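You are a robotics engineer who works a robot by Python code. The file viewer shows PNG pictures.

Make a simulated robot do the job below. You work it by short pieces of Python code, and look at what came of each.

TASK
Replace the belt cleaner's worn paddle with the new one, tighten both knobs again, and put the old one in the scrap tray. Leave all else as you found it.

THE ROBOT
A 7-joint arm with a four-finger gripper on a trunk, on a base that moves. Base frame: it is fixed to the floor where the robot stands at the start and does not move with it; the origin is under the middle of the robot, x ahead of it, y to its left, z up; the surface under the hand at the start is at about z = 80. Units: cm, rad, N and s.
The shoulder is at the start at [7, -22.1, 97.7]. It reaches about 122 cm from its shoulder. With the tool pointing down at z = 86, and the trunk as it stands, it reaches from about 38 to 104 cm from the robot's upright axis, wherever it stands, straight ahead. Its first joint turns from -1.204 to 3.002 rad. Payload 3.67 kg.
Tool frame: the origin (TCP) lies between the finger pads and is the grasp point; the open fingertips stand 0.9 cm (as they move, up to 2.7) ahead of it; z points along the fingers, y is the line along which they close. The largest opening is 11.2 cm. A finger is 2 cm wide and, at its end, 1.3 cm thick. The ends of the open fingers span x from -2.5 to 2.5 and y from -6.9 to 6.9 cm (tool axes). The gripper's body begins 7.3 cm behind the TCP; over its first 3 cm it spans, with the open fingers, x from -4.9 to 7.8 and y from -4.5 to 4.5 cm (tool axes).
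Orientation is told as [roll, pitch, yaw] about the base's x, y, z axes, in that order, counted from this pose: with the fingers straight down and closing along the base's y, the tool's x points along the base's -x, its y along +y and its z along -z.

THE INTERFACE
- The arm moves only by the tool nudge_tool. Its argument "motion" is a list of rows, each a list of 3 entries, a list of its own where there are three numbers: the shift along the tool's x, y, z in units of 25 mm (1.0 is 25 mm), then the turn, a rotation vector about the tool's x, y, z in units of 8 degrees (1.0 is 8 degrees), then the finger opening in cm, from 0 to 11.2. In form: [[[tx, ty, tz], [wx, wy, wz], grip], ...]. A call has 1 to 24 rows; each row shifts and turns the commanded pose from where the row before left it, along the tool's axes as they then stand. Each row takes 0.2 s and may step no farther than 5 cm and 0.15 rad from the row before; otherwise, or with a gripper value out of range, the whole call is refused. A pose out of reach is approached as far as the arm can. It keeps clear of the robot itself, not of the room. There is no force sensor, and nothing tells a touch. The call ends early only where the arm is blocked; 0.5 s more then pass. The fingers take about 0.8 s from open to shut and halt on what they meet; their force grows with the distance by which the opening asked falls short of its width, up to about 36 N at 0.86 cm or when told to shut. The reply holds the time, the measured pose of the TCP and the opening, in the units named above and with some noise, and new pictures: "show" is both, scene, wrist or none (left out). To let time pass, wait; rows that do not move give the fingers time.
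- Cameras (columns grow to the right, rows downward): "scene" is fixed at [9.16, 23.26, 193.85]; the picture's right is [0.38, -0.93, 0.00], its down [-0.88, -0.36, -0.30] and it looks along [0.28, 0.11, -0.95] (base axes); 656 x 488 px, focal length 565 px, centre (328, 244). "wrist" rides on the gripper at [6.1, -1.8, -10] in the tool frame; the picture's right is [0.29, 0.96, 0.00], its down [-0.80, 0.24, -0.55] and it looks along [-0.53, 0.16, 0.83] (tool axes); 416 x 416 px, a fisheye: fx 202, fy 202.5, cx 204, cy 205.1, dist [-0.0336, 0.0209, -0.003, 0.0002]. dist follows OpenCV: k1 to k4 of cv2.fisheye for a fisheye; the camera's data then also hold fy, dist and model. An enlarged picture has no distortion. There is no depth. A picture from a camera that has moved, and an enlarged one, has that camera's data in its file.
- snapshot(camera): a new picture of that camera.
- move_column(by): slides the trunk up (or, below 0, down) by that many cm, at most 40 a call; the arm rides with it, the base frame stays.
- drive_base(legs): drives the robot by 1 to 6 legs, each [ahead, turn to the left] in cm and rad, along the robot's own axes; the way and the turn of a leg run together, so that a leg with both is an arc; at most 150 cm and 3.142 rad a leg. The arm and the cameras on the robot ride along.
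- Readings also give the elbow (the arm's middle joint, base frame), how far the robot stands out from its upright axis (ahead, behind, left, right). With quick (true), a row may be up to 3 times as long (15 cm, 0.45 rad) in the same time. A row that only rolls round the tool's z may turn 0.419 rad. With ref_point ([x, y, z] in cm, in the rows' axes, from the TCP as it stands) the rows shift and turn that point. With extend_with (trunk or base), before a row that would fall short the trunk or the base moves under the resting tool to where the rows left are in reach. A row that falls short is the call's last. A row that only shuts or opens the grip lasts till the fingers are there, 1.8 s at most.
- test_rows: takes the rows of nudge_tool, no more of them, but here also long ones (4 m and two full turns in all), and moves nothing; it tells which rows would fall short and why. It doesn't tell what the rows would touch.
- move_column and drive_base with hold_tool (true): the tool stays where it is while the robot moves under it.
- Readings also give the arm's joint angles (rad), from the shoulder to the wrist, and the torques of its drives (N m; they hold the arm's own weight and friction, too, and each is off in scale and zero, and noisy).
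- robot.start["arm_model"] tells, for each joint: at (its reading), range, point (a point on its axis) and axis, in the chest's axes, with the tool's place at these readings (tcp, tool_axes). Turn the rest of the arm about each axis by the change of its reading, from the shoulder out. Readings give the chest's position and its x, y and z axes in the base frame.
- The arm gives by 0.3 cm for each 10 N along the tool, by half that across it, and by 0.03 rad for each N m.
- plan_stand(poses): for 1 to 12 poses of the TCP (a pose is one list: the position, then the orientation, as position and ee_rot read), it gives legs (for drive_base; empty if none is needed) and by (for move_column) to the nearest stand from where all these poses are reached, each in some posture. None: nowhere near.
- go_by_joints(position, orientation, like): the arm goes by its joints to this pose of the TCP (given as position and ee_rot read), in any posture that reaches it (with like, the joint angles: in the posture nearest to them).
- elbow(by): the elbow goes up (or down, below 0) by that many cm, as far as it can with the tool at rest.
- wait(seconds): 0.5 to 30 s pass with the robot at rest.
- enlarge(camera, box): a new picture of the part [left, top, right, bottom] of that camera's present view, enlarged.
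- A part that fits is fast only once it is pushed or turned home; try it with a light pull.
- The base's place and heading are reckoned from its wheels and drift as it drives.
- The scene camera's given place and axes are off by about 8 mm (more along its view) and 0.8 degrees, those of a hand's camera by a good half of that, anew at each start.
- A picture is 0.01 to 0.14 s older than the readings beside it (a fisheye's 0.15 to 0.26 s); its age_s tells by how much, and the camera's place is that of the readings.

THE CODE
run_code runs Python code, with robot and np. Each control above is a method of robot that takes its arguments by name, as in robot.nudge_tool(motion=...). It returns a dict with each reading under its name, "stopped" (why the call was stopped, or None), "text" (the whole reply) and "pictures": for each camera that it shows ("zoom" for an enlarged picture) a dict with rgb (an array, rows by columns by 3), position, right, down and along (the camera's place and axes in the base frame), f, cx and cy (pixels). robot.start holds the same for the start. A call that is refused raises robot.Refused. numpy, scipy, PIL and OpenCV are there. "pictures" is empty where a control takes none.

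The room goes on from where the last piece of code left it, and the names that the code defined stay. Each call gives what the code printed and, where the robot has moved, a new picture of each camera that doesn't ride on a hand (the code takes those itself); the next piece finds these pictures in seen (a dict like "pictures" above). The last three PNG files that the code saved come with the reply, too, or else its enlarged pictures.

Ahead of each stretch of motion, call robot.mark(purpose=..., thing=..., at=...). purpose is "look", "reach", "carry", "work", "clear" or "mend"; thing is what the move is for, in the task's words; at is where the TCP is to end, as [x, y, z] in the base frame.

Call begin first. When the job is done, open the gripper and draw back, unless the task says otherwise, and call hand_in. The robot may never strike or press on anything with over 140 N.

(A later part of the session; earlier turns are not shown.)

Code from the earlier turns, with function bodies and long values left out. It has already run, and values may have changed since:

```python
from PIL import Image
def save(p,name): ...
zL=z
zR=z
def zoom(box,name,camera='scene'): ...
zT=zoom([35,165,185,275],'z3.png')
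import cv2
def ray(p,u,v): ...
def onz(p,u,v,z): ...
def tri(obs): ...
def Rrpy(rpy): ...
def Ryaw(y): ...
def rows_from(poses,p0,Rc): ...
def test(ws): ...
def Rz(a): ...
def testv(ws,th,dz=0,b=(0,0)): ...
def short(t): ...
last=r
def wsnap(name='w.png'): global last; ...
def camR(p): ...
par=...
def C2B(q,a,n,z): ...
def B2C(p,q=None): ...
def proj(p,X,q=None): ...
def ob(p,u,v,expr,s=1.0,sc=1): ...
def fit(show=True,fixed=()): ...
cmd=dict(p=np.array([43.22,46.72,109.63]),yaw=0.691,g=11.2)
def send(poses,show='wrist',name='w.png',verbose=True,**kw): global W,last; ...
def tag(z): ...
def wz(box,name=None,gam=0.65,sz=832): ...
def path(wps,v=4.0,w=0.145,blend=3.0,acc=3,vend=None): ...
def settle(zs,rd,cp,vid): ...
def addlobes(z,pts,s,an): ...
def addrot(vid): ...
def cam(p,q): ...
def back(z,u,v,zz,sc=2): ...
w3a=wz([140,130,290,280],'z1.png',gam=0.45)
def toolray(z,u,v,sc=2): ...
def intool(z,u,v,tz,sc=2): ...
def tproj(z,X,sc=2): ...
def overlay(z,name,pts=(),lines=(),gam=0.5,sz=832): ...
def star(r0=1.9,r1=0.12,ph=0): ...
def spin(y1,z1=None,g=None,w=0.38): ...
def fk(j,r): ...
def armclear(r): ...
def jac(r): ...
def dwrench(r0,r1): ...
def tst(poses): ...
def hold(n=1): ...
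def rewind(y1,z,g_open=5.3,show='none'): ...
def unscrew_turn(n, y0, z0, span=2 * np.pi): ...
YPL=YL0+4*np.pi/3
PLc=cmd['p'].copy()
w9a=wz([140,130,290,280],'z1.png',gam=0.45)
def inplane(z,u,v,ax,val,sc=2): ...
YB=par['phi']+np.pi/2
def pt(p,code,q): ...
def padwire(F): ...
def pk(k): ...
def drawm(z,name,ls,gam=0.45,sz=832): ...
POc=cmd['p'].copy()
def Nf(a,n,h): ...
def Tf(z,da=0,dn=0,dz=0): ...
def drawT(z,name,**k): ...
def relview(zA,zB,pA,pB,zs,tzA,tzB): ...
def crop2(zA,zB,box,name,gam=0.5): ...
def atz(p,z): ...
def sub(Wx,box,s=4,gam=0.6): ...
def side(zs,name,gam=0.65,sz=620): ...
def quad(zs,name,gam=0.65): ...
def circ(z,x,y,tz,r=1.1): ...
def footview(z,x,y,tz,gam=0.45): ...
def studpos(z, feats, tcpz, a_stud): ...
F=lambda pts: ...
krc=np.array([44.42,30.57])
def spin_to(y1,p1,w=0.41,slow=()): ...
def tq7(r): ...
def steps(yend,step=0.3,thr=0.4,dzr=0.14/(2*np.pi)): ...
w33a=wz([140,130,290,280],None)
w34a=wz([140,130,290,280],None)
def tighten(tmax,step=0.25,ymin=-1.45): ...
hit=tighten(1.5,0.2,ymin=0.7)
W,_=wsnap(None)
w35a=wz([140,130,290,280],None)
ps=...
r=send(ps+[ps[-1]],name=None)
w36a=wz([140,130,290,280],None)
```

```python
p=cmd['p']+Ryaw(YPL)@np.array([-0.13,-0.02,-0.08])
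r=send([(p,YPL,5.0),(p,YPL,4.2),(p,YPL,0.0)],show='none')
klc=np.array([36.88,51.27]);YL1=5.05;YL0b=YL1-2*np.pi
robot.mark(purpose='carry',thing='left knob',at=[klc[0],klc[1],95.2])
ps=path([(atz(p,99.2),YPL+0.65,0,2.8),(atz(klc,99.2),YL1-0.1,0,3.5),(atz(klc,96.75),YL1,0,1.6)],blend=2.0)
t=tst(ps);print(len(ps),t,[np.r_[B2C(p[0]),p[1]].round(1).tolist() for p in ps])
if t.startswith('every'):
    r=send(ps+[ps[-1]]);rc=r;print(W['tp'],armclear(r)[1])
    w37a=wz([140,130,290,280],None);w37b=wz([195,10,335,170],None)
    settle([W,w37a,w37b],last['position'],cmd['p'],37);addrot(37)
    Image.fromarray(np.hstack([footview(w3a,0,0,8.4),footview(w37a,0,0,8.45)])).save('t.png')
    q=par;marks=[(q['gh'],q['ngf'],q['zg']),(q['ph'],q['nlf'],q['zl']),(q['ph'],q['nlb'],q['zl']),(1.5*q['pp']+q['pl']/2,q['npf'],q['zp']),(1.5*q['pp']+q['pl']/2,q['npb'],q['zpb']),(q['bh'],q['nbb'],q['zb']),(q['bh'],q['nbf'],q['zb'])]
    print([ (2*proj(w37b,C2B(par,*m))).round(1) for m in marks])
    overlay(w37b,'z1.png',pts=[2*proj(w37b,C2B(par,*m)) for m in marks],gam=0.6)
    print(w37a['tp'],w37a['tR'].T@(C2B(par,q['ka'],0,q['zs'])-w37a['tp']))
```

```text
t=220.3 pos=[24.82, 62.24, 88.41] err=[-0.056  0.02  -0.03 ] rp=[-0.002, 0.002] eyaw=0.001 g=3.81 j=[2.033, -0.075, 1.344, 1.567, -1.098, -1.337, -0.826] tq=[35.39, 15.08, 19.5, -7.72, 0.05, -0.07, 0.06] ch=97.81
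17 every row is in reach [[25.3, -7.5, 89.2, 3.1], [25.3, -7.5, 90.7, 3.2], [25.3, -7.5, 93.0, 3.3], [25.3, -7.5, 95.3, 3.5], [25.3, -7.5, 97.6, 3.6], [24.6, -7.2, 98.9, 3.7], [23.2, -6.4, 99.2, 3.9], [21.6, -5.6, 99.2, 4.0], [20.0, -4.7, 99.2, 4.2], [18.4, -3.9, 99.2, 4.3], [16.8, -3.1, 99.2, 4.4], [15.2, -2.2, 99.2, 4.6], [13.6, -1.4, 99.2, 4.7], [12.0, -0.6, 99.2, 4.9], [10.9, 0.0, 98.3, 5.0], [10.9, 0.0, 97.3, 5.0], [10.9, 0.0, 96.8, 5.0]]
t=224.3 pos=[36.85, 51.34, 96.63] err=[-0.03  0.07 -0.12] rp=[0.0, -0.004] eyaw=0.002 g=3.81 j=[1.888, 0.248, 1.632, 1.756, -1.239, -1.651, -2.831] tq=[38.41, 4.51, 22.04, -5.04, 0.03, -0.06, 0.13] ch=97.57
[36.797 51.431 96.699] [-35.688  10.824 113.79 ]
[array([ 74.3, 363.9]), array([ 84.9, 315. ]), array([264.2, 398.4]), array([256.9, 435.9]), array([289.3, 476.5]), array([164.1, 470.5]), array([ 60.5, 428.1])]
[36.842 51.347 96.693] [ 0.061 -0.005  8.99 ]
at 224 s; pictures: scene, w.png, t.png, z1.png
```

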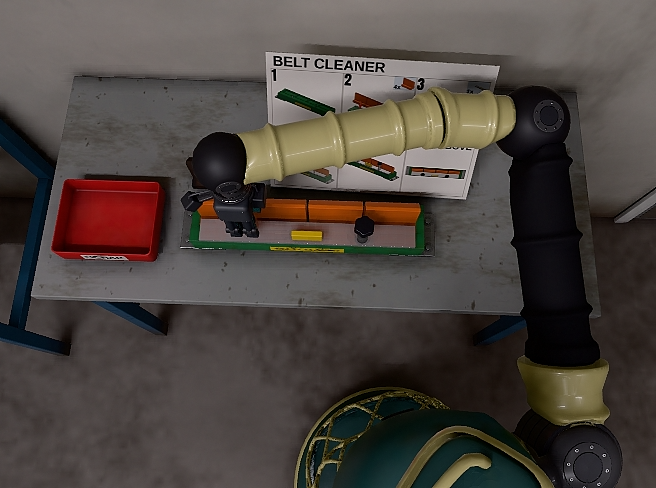

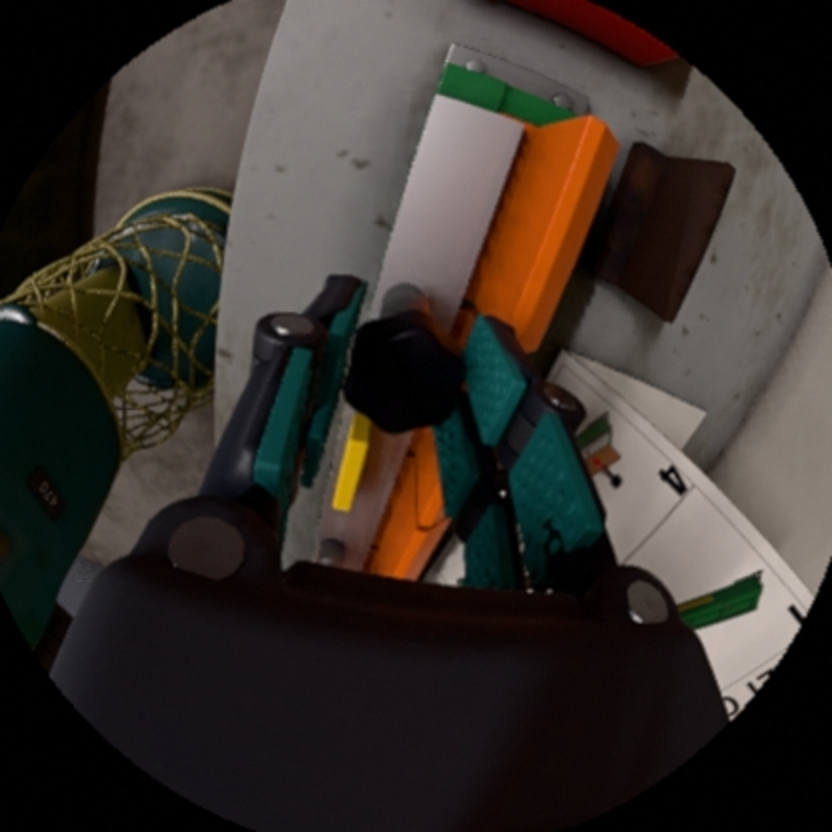

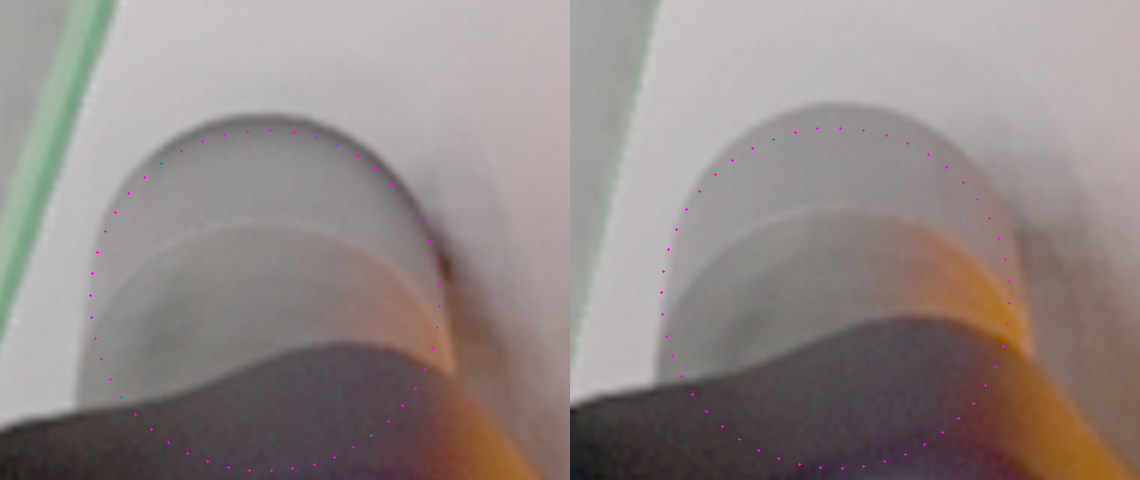

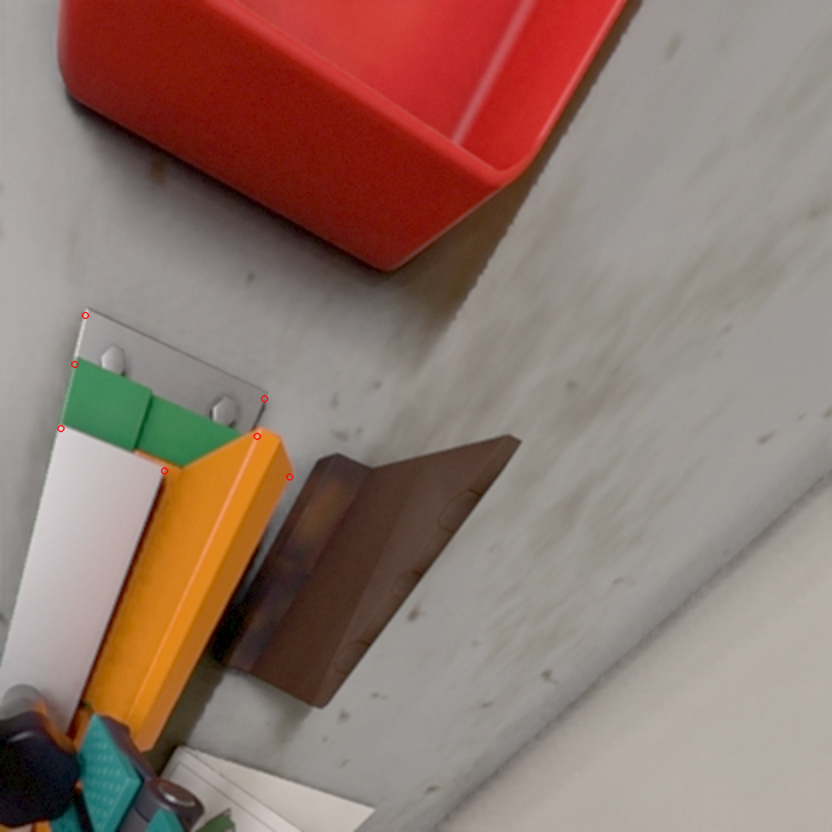

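```python
sp=studpos(w37b,[(77,357,*marks[0]),(88,308,*marks[1]),(267,392,*marks[2]),(260,429,*marks[3])],96.68,q['ka']);print(sp,sp.mean(0))
foot=np.array([0.16,0.0]);d=np.clip(sp.mean(0)-foot,-0.12,0.12);print(d)
p=cmd['p']+Ryaw(YL1)@np.r_[d,0]
r=send([(atz(p,96.4),YL1,0),(atz(p,96.05),YL1,0),(atz(p,95.75),YL1,0)],show='none');f=dwrench(rc,r);print(f)
if f[2]>-6:
    r=send([(atz(p,95.4),YL1,0),(atz(p,95.1),YL1,0),(atz(p,94.95),YL1,0),(atz(p,94.95),YL1,0)],name=None);print(dwrench(rc,r),W['tp'])
    w38a=wz([140,130,290,280],'z1.png',gam=0.45)
```

```text
[[0.281 0.03 ]
 [0.342 0.05 ]
 [0.339 0.008]
 [0.202 0.01 ]] [0.291 0.024]
[0.12  0.024]
t=225.2 pos=[36.82, 51.28, 95.57] err=[-0.043 -0.111 -0.18 ] rp=[-0.002, -0.01] eyaw=0.000 g=3.81 j=[1.883, 0.246, 1.618, 1.759, -1.246, -1.642, -2.829] tq=[38.77, 2.52, 22.76, -5.49, -0.08, 0.57, 0.11] ch=97.56
[-2.119  4.137  0.776 -0.345 -0.177  0.021]
t=226.0 pos=[36.91, 51.21, 95.05] err=[ 0.047 -0.181  0.1  ] rp=[-0.001, -0.008] eyaw=0.000 g=3.81 j=[1.869, 0.248, 1.623, 1.765, -1.257, -1.644, -2.826] tq=[34.81, -0.05, 18.71, -4.65, -0.52, 1.36, 0.1] ch=97.86
[-3.815  7.654 -7.796 -0.249 -0.43   0.032] [36.832 51.464 95.169]
at 226 s; pictures: scene, z1.png
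```

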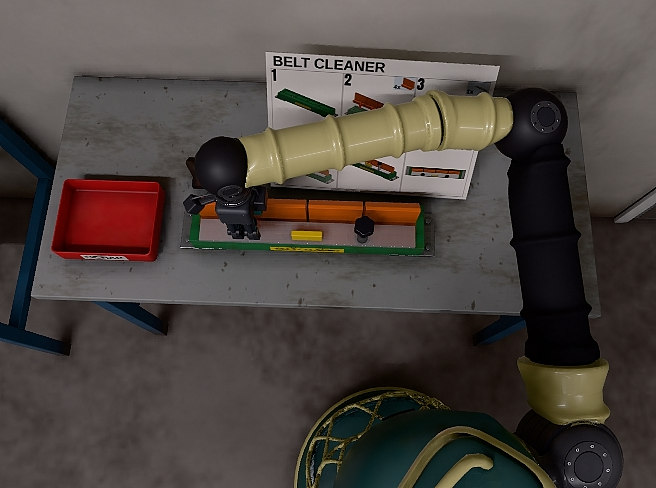

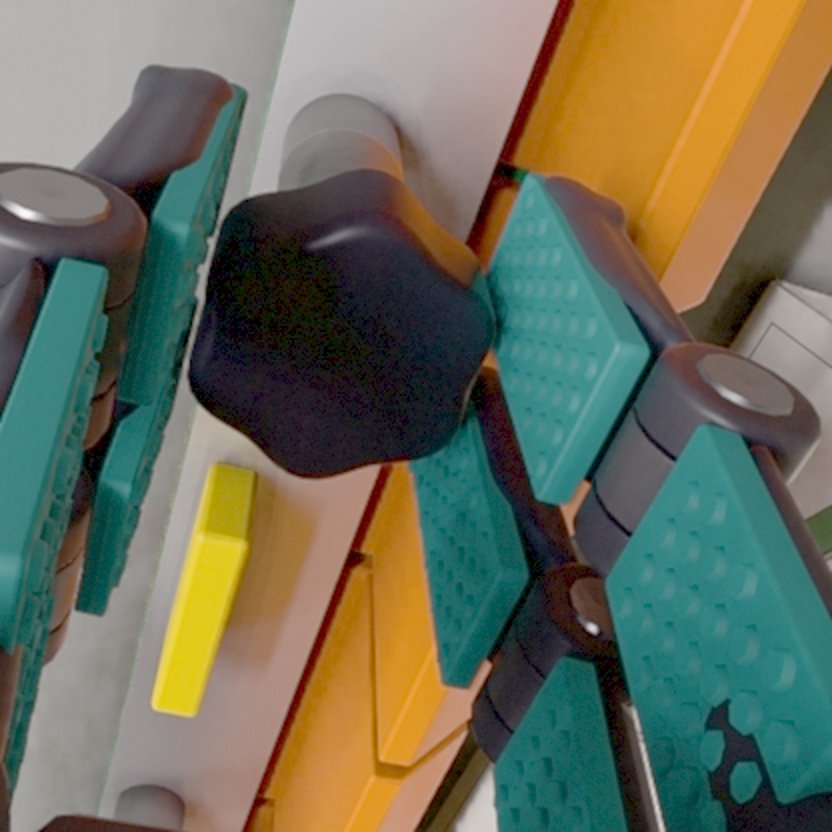

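```python
robot.mark(purpose='work',thing='left knob',at=[klc[0],klc[1],94.6])
klc=np.array([36.88,51.25])
sv=dict(cmd);p=atz(klc,94.95)
ps=[(p,YL1-0.04,0)];cmd.update(p=p,yaw=YL1-0.04);ps+=spin_to(YL0b,atz(klc,94.82),slow=(-0.12,-0.25));cmd.update(sv)
r=send(ps+[ps[-1]],name=None);print(W['tp'])
w39a=wz([140,130,290,280],'z1.png',gam=0.45)
```

```text
t=230.2 pos=[36.83, 51.25, 95.09] err=[-0.05  0.    0.27] rp=[0.004, 0.01] eyaw=0.004 g=3.81 j=[2.69, -0.133, 0.679, 1.777, -0.225, -0.932, 2.721] tq=[23.14, 20.6, 5.05, -10.57, 0.45, -0.11, 0.02] ch=97.81
[36.738 51.295 94.956]
at 230 s; pictures: scene, z1.png
```

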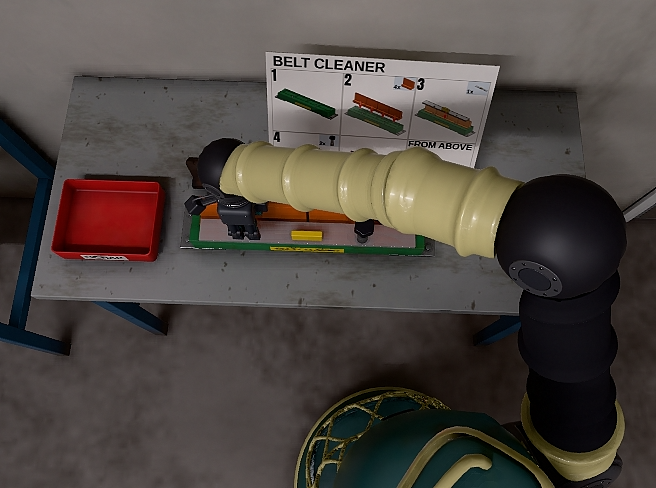

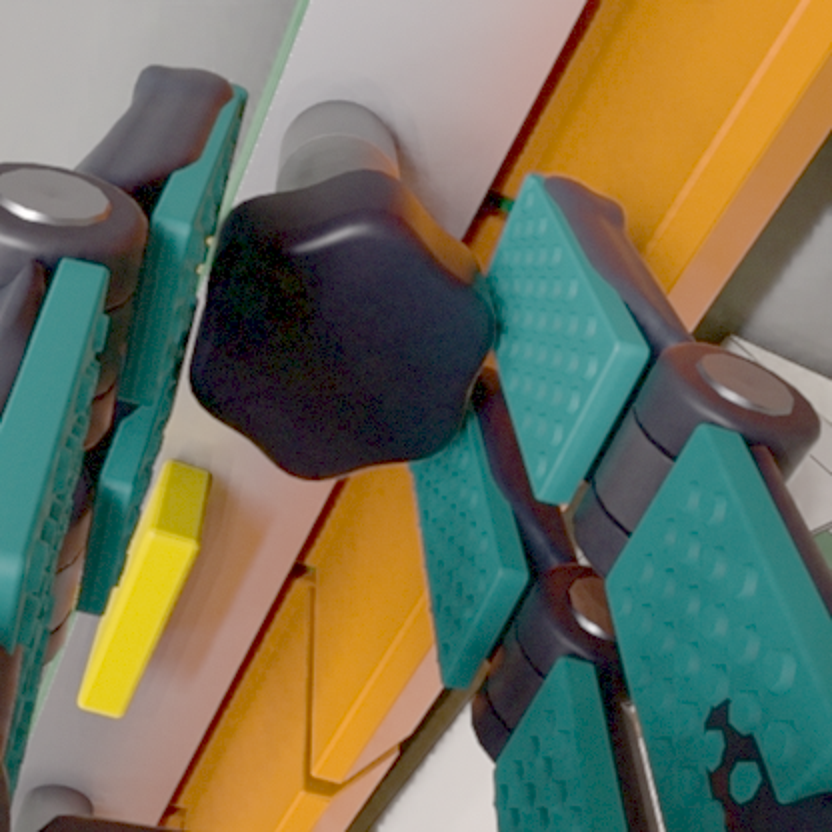

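```python
z=95.1
for k in range(3):
    r=rewind(YL1,z)
    if r['stopped']: break
    z-=0.14
    r=send(spin_to(YL0b,atz(klc,z)),show='none' if k<2 else 'wrist',name=None)
    if r['stopped'] or tq7(r)>0.45: break
w40a=wz([140,130,290,280],'z1.png',gam=0.45)
```

```text
t=235.4 pos=[36.91, 51.37, 95.11] err=[0.03 0.12 0.01] rp=[0.0, 0.005] eyaw=0.005 g=3.81 j=[1.866, 0.251, 1.63, 1.773, -1.265, -1.637, -2.827] tq=[37.55, 2.31, 21.76, -3.53, 0.53, -0.03, 0.15] ch=97.61
t=239.2 pos=[36.86, 51.18, 94.91] err=[-0.02 -0.07 -0.05] rp=[-0.001, 0.011] eyaw=-0.001 g=3.81 j=[2.677, -0.12, 0.693, 1.778, -0.25, -0.934, 2.749] tq=[24.86, 23.66, 5.58, -12.35, 0.46, -0.51, 0.05] ch=97.63
t=243.9 pos=[36.9, 51.13, 94.86] err=[ 0.02 -0.12 -0.1 ] rp=[0.0, 0.003] eyaw=0.006 g=3.84 j=[1.859, 0.253, 1.634, 1.775, -1.271, -1.641, -2.824] tq=[37.91, -0.29, 22.08, -4.29, 0.32, 0.59, 0.05] ch=97.82
t=247.7 pos=[36.85, 51.27, 94.75] err=[-0.03  0.02 -0.07] rp=[0.002, 0.005] eyaw=-0.004 g=3.84 j=[2.663, -0.11, 0.707, 1.777, -0.281, -0.942, 2.775] tq=[24.87, 22.19, 6.67, -13.29, 0.56, 0.03, -0.04] ch=97.79
t=252.9 pos=[36.92, 51.29, 94.76] err=[ 0.04  0.04 -0.06] rp=[0.0, -0.001] eyaw=0.003 g=3.79 j=[1.85, 0.251, 1.637, 1.775, -1.278, -1.646, -2.82] tq=[37.33, 2.51, 21.93, -3.14, 0.37, 0.21, 0.21] ch=97.89
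t=256.8 pos=[36.78, 51.35, 94.58] err=[-0.1  0.1 -0.1] rp=[0.003, 0.006] eyaw=-0.002 g=3.79 j=[2.649, -0.094, 0.724, 1.778, -0.314, -0.944, 2.801] tq=[26.31, 22.19, 2.95, -11.67, -0.12, -1.07, 0.02] ch=97.64
at 257 s; pictures: scene, z1.png
```

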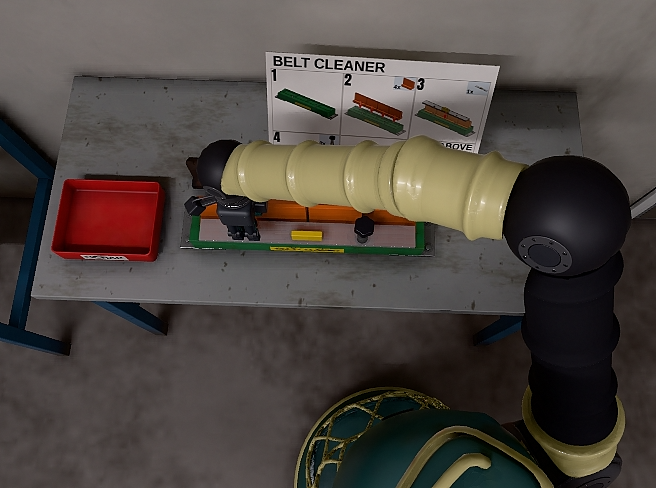

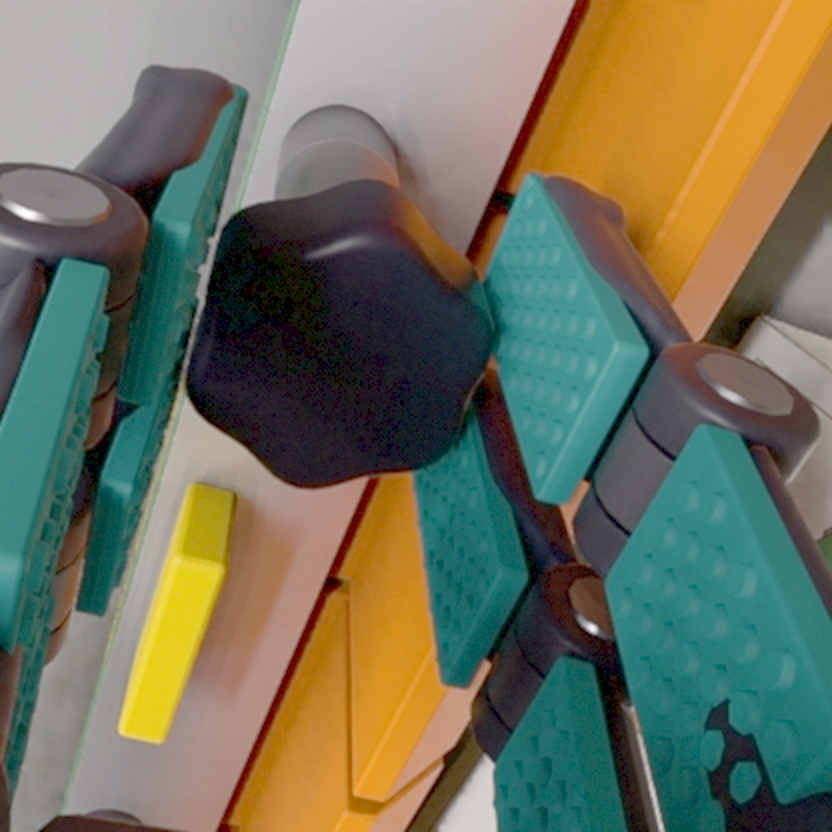

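```python
r=rewind(YL1,94.72)
def tighten2(ymin,tfull=1.1):
    prev=0
    while cmd['yaw']>ymin+0.05:
        t=tq7(last)
        d=float(np.clip((0.95-t)/0.33*0.7,0.2,1.7));d=min(d,cmd['yaw']-ymin)
        p=cmd['p']-[0,0,0.018*d]
        ps=spin_to(cmd['yaw']-d,p,w=0.3) if d>0.3 else [(p,cmd['yaw']-d,0)]
        r=send(ps,show='none',verbose=False)
        ey=(r['ee_rot'][2]-cmd['yaw']+np.pi)%(2*np.pi)-np.pi
        print(f"t={r['time_s']} yaw={cmd['yaw']:.3f} ey={ey:.3f} tq7={tq7(r)} g={r['grip_width']} z={r['position'][2]} {r['stopped']}")
        if r['stopped'] or tq7(r)>0.9 or (prev>0.6 and tq7(r)<prev-0.25): return True
        prev=tq7(r)
    return False
hit=tighten2(YL0b)
W,_=wsnap(None);tag(W);w41a=wz([140,130,290,280],None);side([w40a,w41a],'z1.png',0.45);print(hit)
```

```text
t=261.9 pos=[36.78, 51.25, 94.47] err=[-0.1   0.   -0.25] rp=[-0.001, 0.0] eyaw=0.005 g=3.79 j=[1.841, 0.25, 1.644, 1.775, -1.285, -1.655, -2.819] tq=[37.66, 2.15, 21.7, -2.71, 0.51, 0.0, 0.07] ch=97.75
t=263.8 yaw=3.350 ey=0.015 tq7=0.74 g=3.79 z=94.49 None
t=264.8 yaw=2.905 ey=0.013 tq7=0.91 g=3.79 z=94.48 None
True
at 265 s; pictures: scene, z1.png
```

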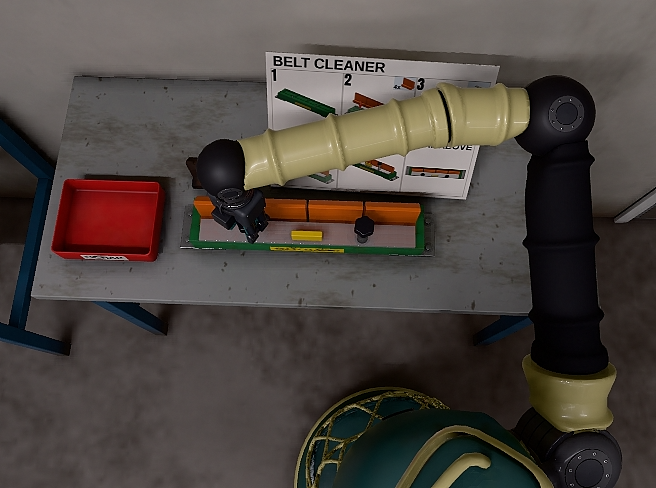

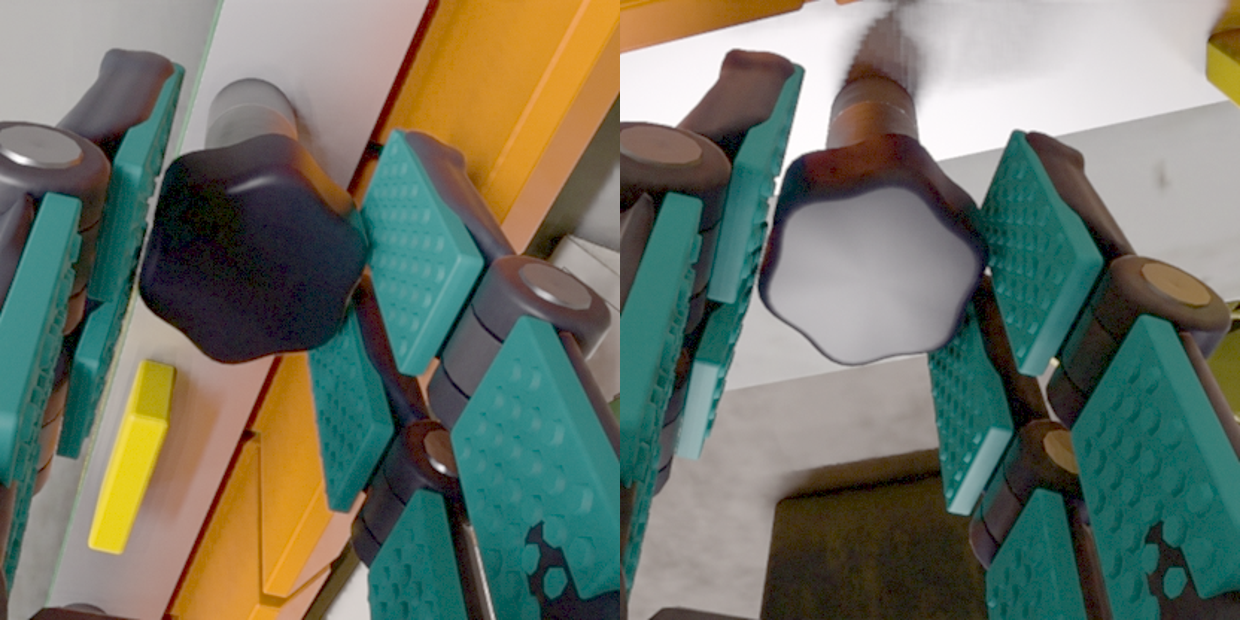

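```python
hit=tighten(1.5,0.2,ymin=1.6)
W,_=wsnap(None);tag(W);w42a=wz([140,130,290,280],None);side([w41a,w42a],'z1.png',0.45);print(hit)
```

```text
t=265.4 yaw=2.705 ey=0.020 tq7=1.06 g=3.79 z=94.48 None
t=266.0 yaw=2.505 ey=0.027 tq7=1.09 g=3.79 z=94.5 None
t=266.6 yaw=2.305 ey=0.021 tq7=1.24 g=3.79 z=94.52 None
t=267.1 yaw=2.105 ey=0.027 tq7=1.41 g=3.79 z=94.52 None
t=267.7 yaw=1.905 ey=0.027 tq7=1.27 g=3.79 z=94.53 None
t=268.2 yaw=1.705 ey=0.023 tq7=0.93 g=3.79 z=94.52 None
True
at 268 s; pictures: scene, z1.png
```

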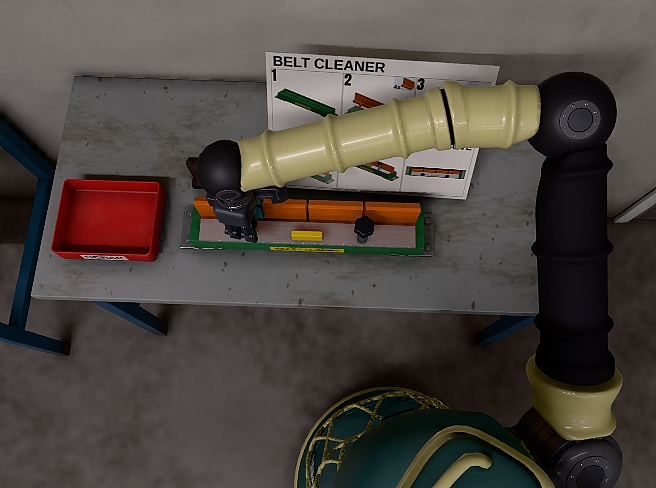

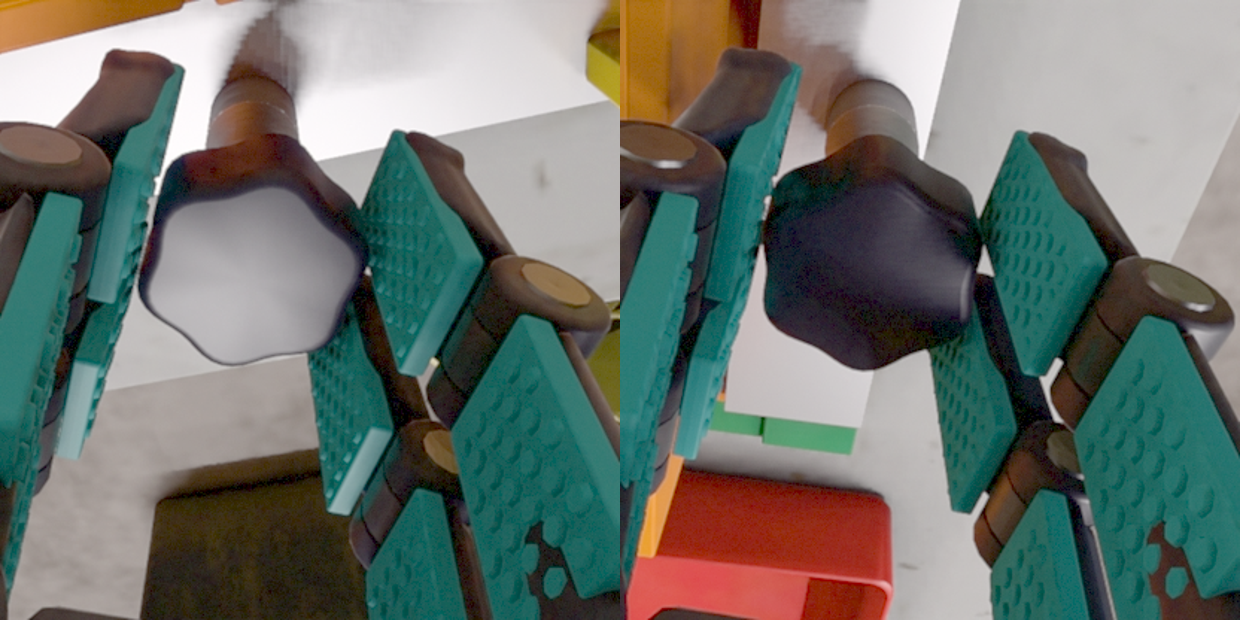

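```python
robot.mark(purpose='clear',thing='left knob',at=[klc[0],klc[1],99])
r=send([(cmd['p'],cmd['yaw'],5.6)],show='none')
robot.mark(purpose='reach',thing='worn paddle',at=list(POc))
ps=path([(atz(cmd['p'],99.3),cmd['yaw'],5.6,2.5),(atz(POc,97.5),YB,4.8,3.8),(atz(POc,91.5),YB,4.8,3.2),(POc,YB,4.6,2.0)],blend=2.0)
print(len(ps),[np.r_[B2C(p[0]),p[1]].round(1).tolist() for p in ps])
r=send(ps+[ps[-1]]);rc=r
# tray rim from two stored views
def cray(z,u,v,sc):
    o,R_=cam(z,par);p=dict(z);p['position']=o;p['right'],p['down'],p['along']=R_.T;return (p,u/sc,v/sc)
X,e=tri([cray(zT,541,81,1),cray(w37b,508,178,2)]);print('rim corner',B2C(X),e)
print([B2C(back(zT,u,v,X[2],1)).round(1) for u,v in((130,68),(74,380),(503,393))])
```

```text
t=269.1 pos=[36.76, 51.24, 94.64] err=[-0.12  -0.01  -0.023] rp=[-0.005, -0.002] eyaw=0.004 g=5.62 j=[2.185, 0.211, 1.264, 1.78, -1.005, -1.321, 0.384] tq=[34.82, 7.46, 17.9, -8.96, -0.03, 0.0, 0.12] ch=97.6
13 [[10.9, 0.0, 95.5, 1.7], [10.9, 0.0, 97.1, 1.7], [11.7, 1.3, 99.1, 1.7], [13.5, 4.5, 98.8, 1.8], [15.4, 7.7, 98.4, 1.8], [17.3, 10.9, 98.0, 1.9], [19.1, 14.0, 97.7, 1.9], [20.0, 15.5, 95.2, 1.9], [20.0, 15.5, 92.2, 1.9], [20.0, 15.5, 89.8, 1.9], [20.0, 15.5, 87.9, 1.9], [20.0, 15.5, 86.6, 1.9], [20.0, 15.5, 85.9, 1.9]]
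t=272.3 pos=[48.16, 65.1, 85.73] err=[-0.157 -0.027 -0.19 ] rp=[0.002, -0.001] eyaw=0.004 g=4.59 j=[1.958, 0.063, 1.208, 1.323, -1.103, -1.363, -0.096] tq=[43.0, 8.38, 19.35, -7.67, 0.07, -0.21, 0.03] ch=97.81
rim corner [31.259 10.82  85.131] [0.14, 0.14]
[array([50.8, 10.9, 85.1]), array([50.6, -4.5, 85.1]), array([31. , -4.4, 85.1])]
at 272 s; pictures: scene, w.png
```

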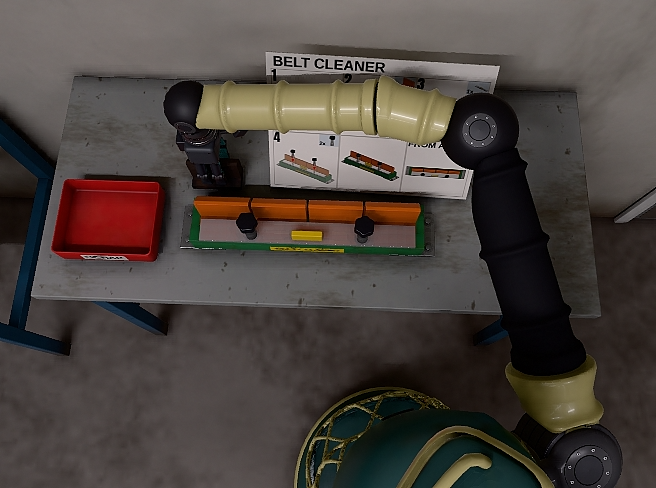

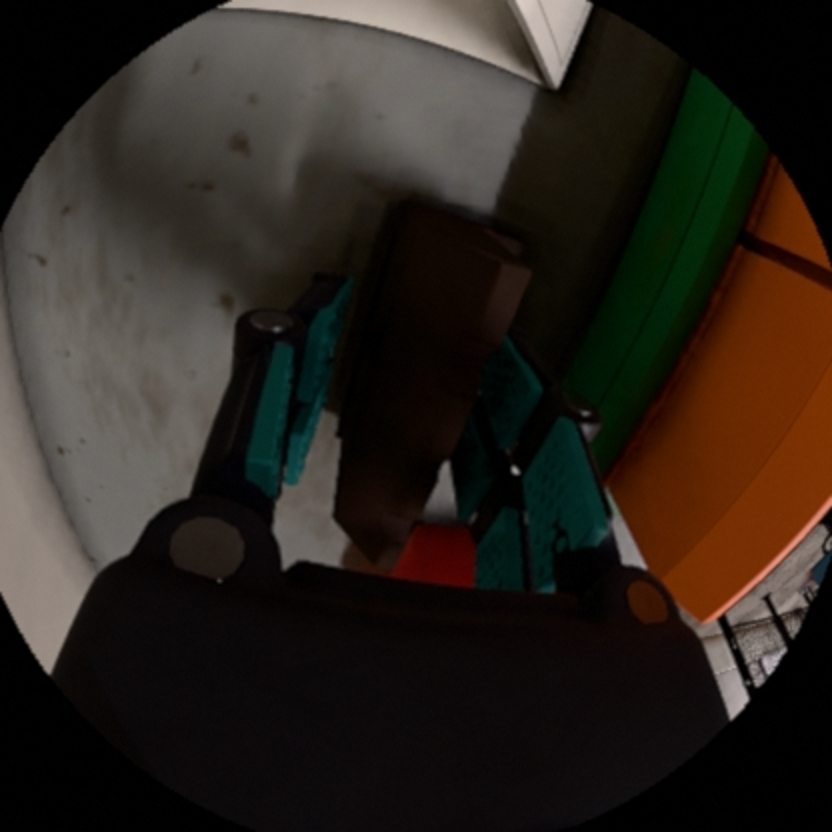

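```python
PT=C2B(par,40.3,4.0,86.7)
ps=path([(atz(POc,96.5),YB,0,2.8),(atz(PT,96.0),YB,0,3.8),(PT,YB,0,2.5)],blend=3.0)
t=tst(ps);print(len(ps),t,[np.r_[B2C(p[0])].round(1).tolist() for p in ps])
if t.startswith('every'):
    r=send([(cmd['p'],YB,3.4),(cmd['p'],YB,0.0)],show='none')
    robot.mark(purpose='carry',thing='worn paddle to scrap tray',at=[PT[0],PT[1],86.1])
    r=send(ps,show='none');rc=r
    if not r['stopped']:
        r=send([(atz(PT,86.35),YB,0),(atz(PT,86.05),YB,0),(atz(PT,86.05),YB,0)]);print(dwrench(rc,r),W['tp'])
```

```text
15 every row is in reach [[20.0, 15.5, 86.8], [20.0, 15.5, 88.7], [20.0, 15.5, 91.5], [20.0, 15.5, 94.2], [21.9, 14.4, 96.4], [25.1, 12.6, 96.4], [28.4, 10.7, 96.3], [31.7, 8.9, 96.2], [34.9, 7.0, 96.1], [38.2, 5.2, 96.0], [40.2, 4.1, 94.2], [40.3, 4.0, 91.6], [40.3, 4.0, 89.2], [40.3, 4.0, 87.5], [40.3, 4.0, 86.7]]
t=273.2 pos=[48.21, 65.11, 85.71] err=[-0.107 -0.017 -0.21 ] rp=[0.002, -0.001] eyaw=0.004 g=2.52 j=[1.958, 0.063, 1.208, 1.321, -1.103, -1.363, -0.098] tq=[42.1, 8.76, 18.73, -7.12, -0.03, 0.12, 0.06] ch=97.81
t=276.5 pos=[30.4, 80.34, 88.25] err=[-0.159  0.081  1.55 ] rp=[0.002, -0.001] eyaw=0.004 g=2.41 j=[1.918, -0.38, 1.258, 0.833, -1.031, -1.48, -0.098] tq=[20.03, 10.08, -0.64, 0.8, 0.02, -1.36, 0.15] ch=97.73
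t=277.2 pos=[30.42, 80.3, 88.25] err=[-0.139  0.041  2.2  ] rp=[0.002, -0.003] eyaw=0.004 g=2.41 j=[1.918, -0.38, 1.257, 0.831, -1.03, -1.478, -0.098] tq=[13.27, 8.41, -4.76, 3.59, -0.07, -1.68, 0.13] ch=97.84
[  0.569  -2.55  -10.52    0.286  -0.045   0.017] [30.43  80.211 88.114]
at 277 s; pictures: scene, w.png
```

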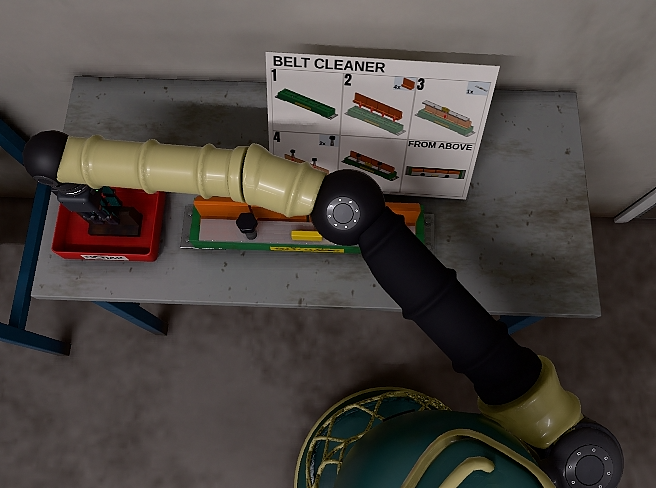

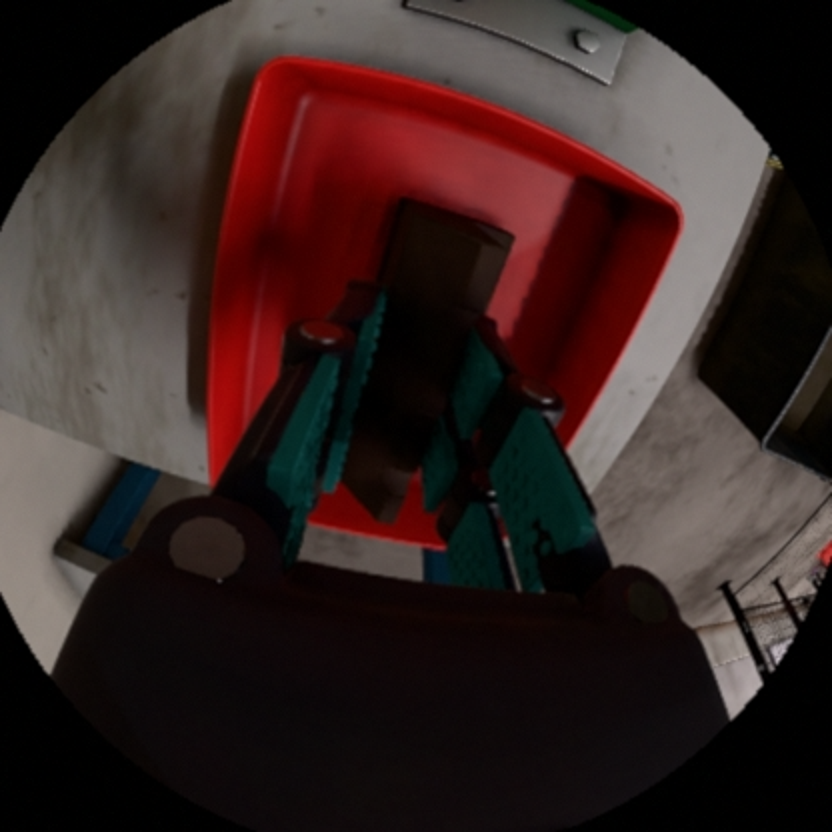

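```python
robot.mark(purpose='mend',thing='worn paddle in scrap tray',at=[PT[0],PT[1],88.2])
rp_=last
r=send([(atz(PT,87.1),YB,0),(atz(PT,87.8),YB,0),(atz(PT,88.1),YB,0),(atz(PT,88.1),YB,0)]);print(dwrench(rp_,r),W['tp'])
zz=zoom([35,165,185,275],'z1.png')
```

```text
t=278.1 pos=[30.42, 80.29, 88.27] err=[-0.139  0.031  0.17 ] rp=[0.001, -0.001] eyaw=0.000 g=2.41 j=[1.927, -0.379, 1.251, 0.841, -1.021, -1.475, -0.094] tq=[38.07, 17.38, 12.38, -7.76, 0.07, 0.12, 0.12] ch=97.61
[-0.248  6.237 39.381  0.323  0.607  0.026] [30.43  80.203 88.134]
at 278 s; pictures: scene, w.png, z1.png
```

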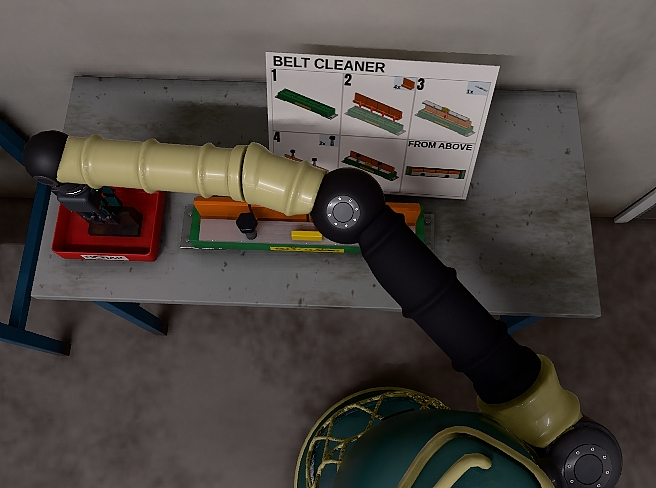

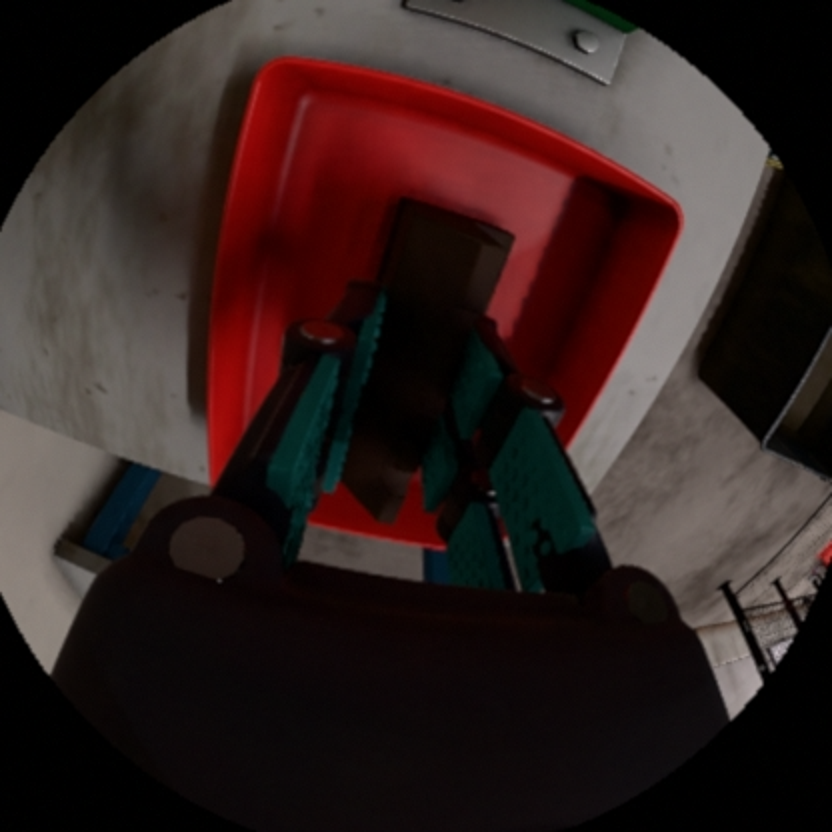

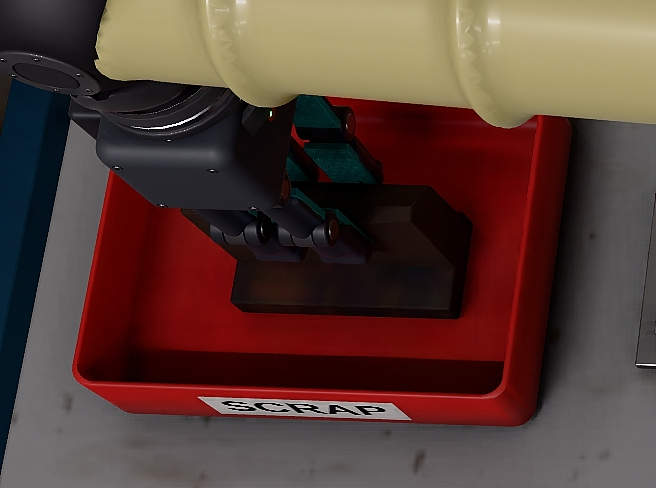

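```python
END=C2B(par,32,4.0,108)
robot.mark(purpose='clear',thing='worn paddle',at=list(END))
p=atz(PT,88.2)
r=send([(p,YB,2.3),(p,YB,3.0),(p,YB,4.0),(p,YB,5.0)],show='none')
ps=path([(atz(PT,97),YB,6.0,3.0),(END,YB,9.0,4.0)],blend=3.0)
t=tst(ps);print(t)
r=send(ps+[ps[-1]])
zA=zoom([175,180,315,270],'z1.png');zB=zoom([35,165,185,275],'z2.png')
```

```text
t=279.3 pos=[30.25, 80.32, 87.99] err=[-0.309  0.061 -0.21 ] rp=[0.003, -0.001] eyaw=0.000 g=5.0 j=[1.925, -0.38, 1.25, 0.84, -1.021, -1.473, -0.096] tq=[39.41, 16.92, 13.94, -8.67, 0.06, -0.07, 0.11] ch=97.65
every row is in reach
t=281.9 pos=[33.15, 72.33, 107.85] err=[-0.252 -0.131 -0.15 ] rp=[-0.002, 0.002] eyaw=0.002 g=9.01 j=[2.14, -0.215, 1.384, 0.967, -0.944, -1.649, -0.08] tq=[38.68, 20.57, 14.45, -9.55, 0.06, -0.1, 0.12] ch=97.79
at 282 s; pictures: scene, w.png, z1.png, z2.png
```

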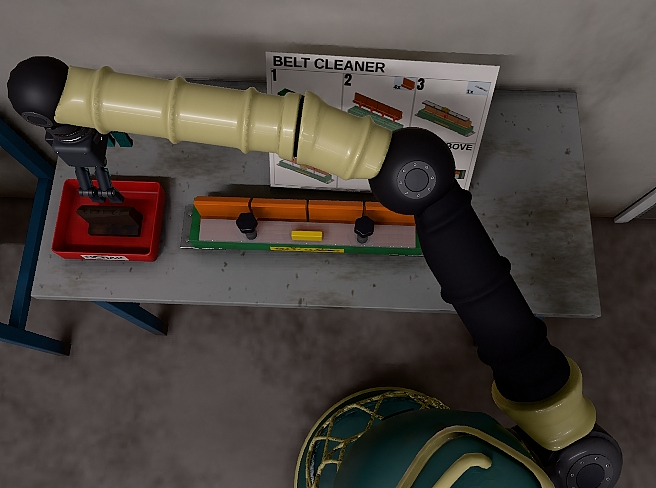

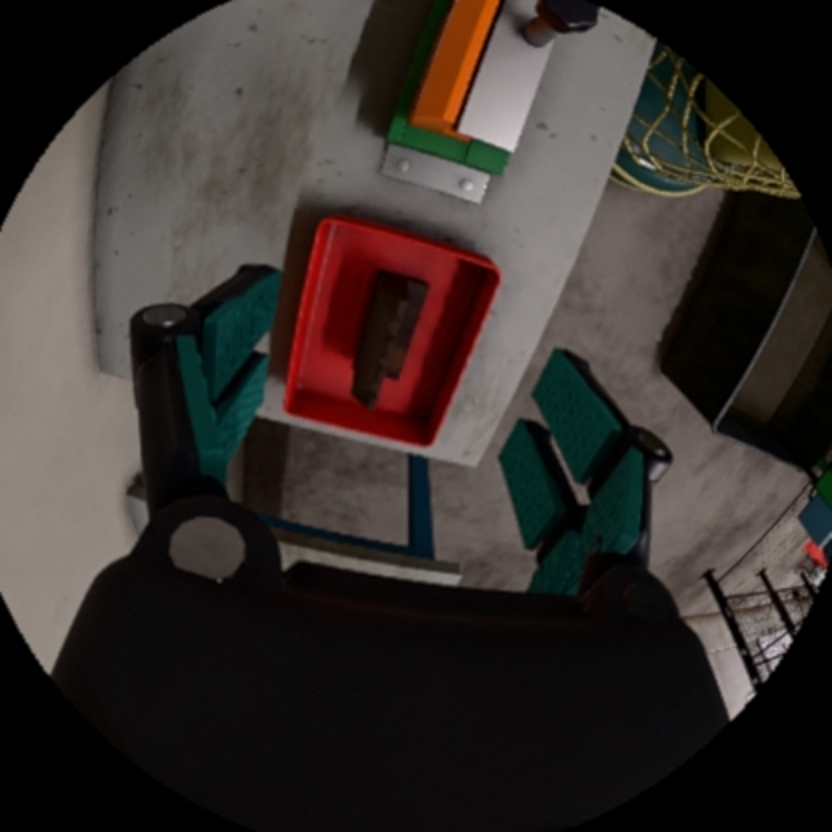

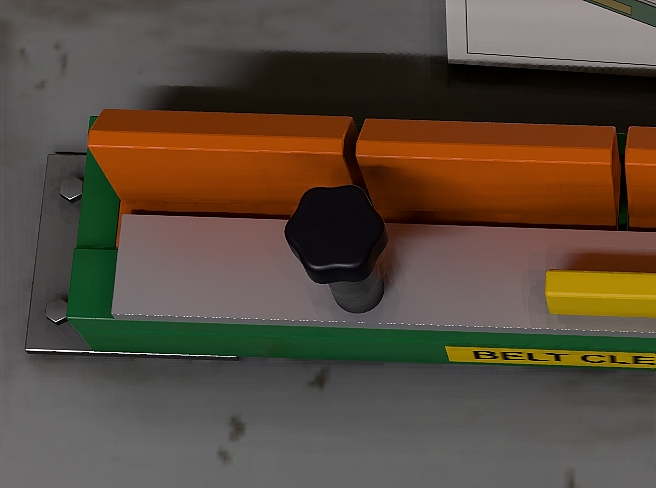

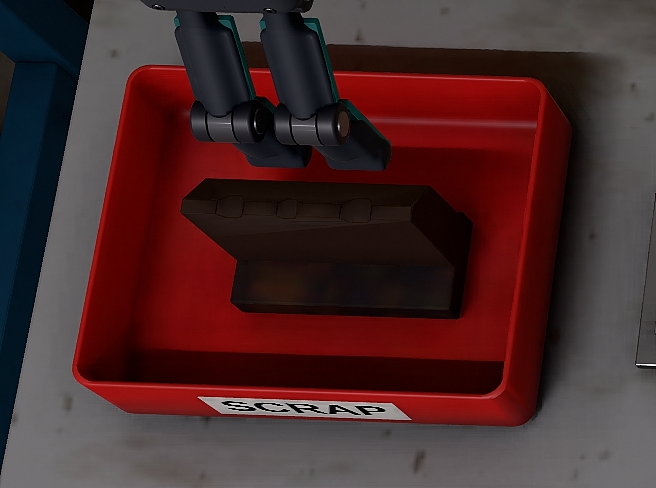

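```python
nL_=robot.enlarge(camera='scene',box=[170,175,320,275])['pictures']['zoom'];nR_=robot.enlarge(camera='scene',box=[295,175,445,275])['pictures']['zoom']
quad([zL,nL_,zR,nR_],'z1.png',0.6)
for nm,a,b,c in (('L',zL,nL_,(335,232)),('R',zR,nR_,(304,250))):
    out=[]
    for z in (a,b):
        im=z['rgb'].astype(float)[c[1]-60:c[1]+60,c[0]-60:c[0]+60]
        m=((im[...,0]<36)&(im[...,2]>=im[...,0]-1)&(im[...,1]<36)).astype('uint8')
        m=cv2.morphologyEx(m,cv2.MORPH_CLOSE,np.ones((7,7),'uint8'));m=cv2.morphologyEx(m,cv2.MORPH_OPEN,np.ones((15,15),'uint8'))
        ys,xs=np.nonzero(m);out.append((xs.mean().round(2),ys.mean().round(2),len(xs)))
    print(nm,out,'px per mm up',(proj(a,C2B(par,11 if nm=='L' else -11,0,93.9))-proj(a,C2B(par,11 if nm=='L' else -11,0,93.8))))
```

```text
L [(np.float64(61.89), np.float64(65.24), 6203), (np.float64(58.28), np.float64(63.71), 5638)] px per mm up [-0.322 -0.803]
R [(np.float64(58.97), np.float64(63.1), 5723), (np.float64(59.5), np.float64(65.8), 6055)] px per mm up [ 0.147 -0.789]
at 282 s; pictures: z1.png
```

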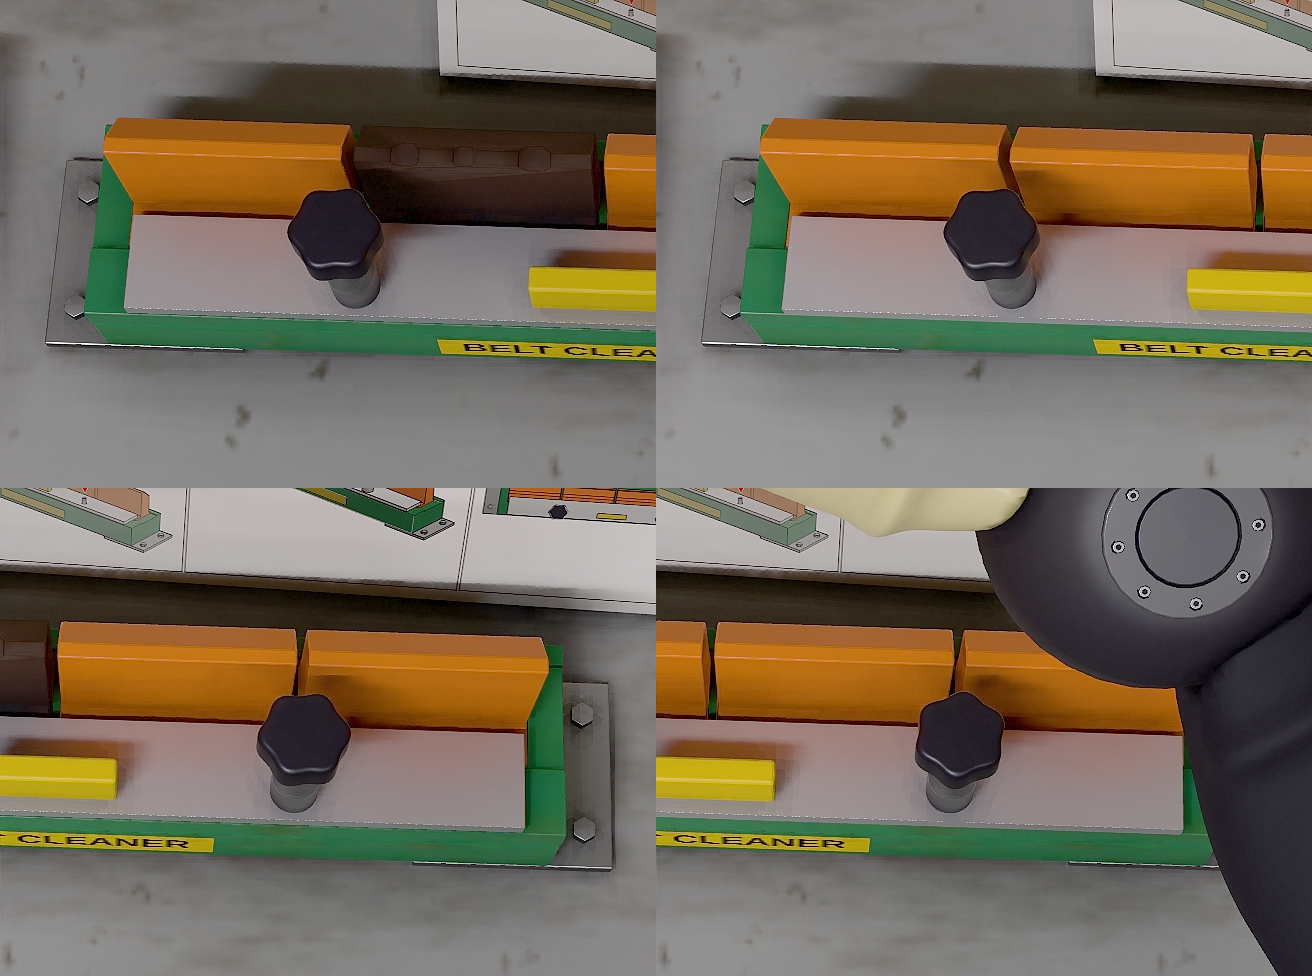

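Request:
hand_in()

```text
Handed in.
```

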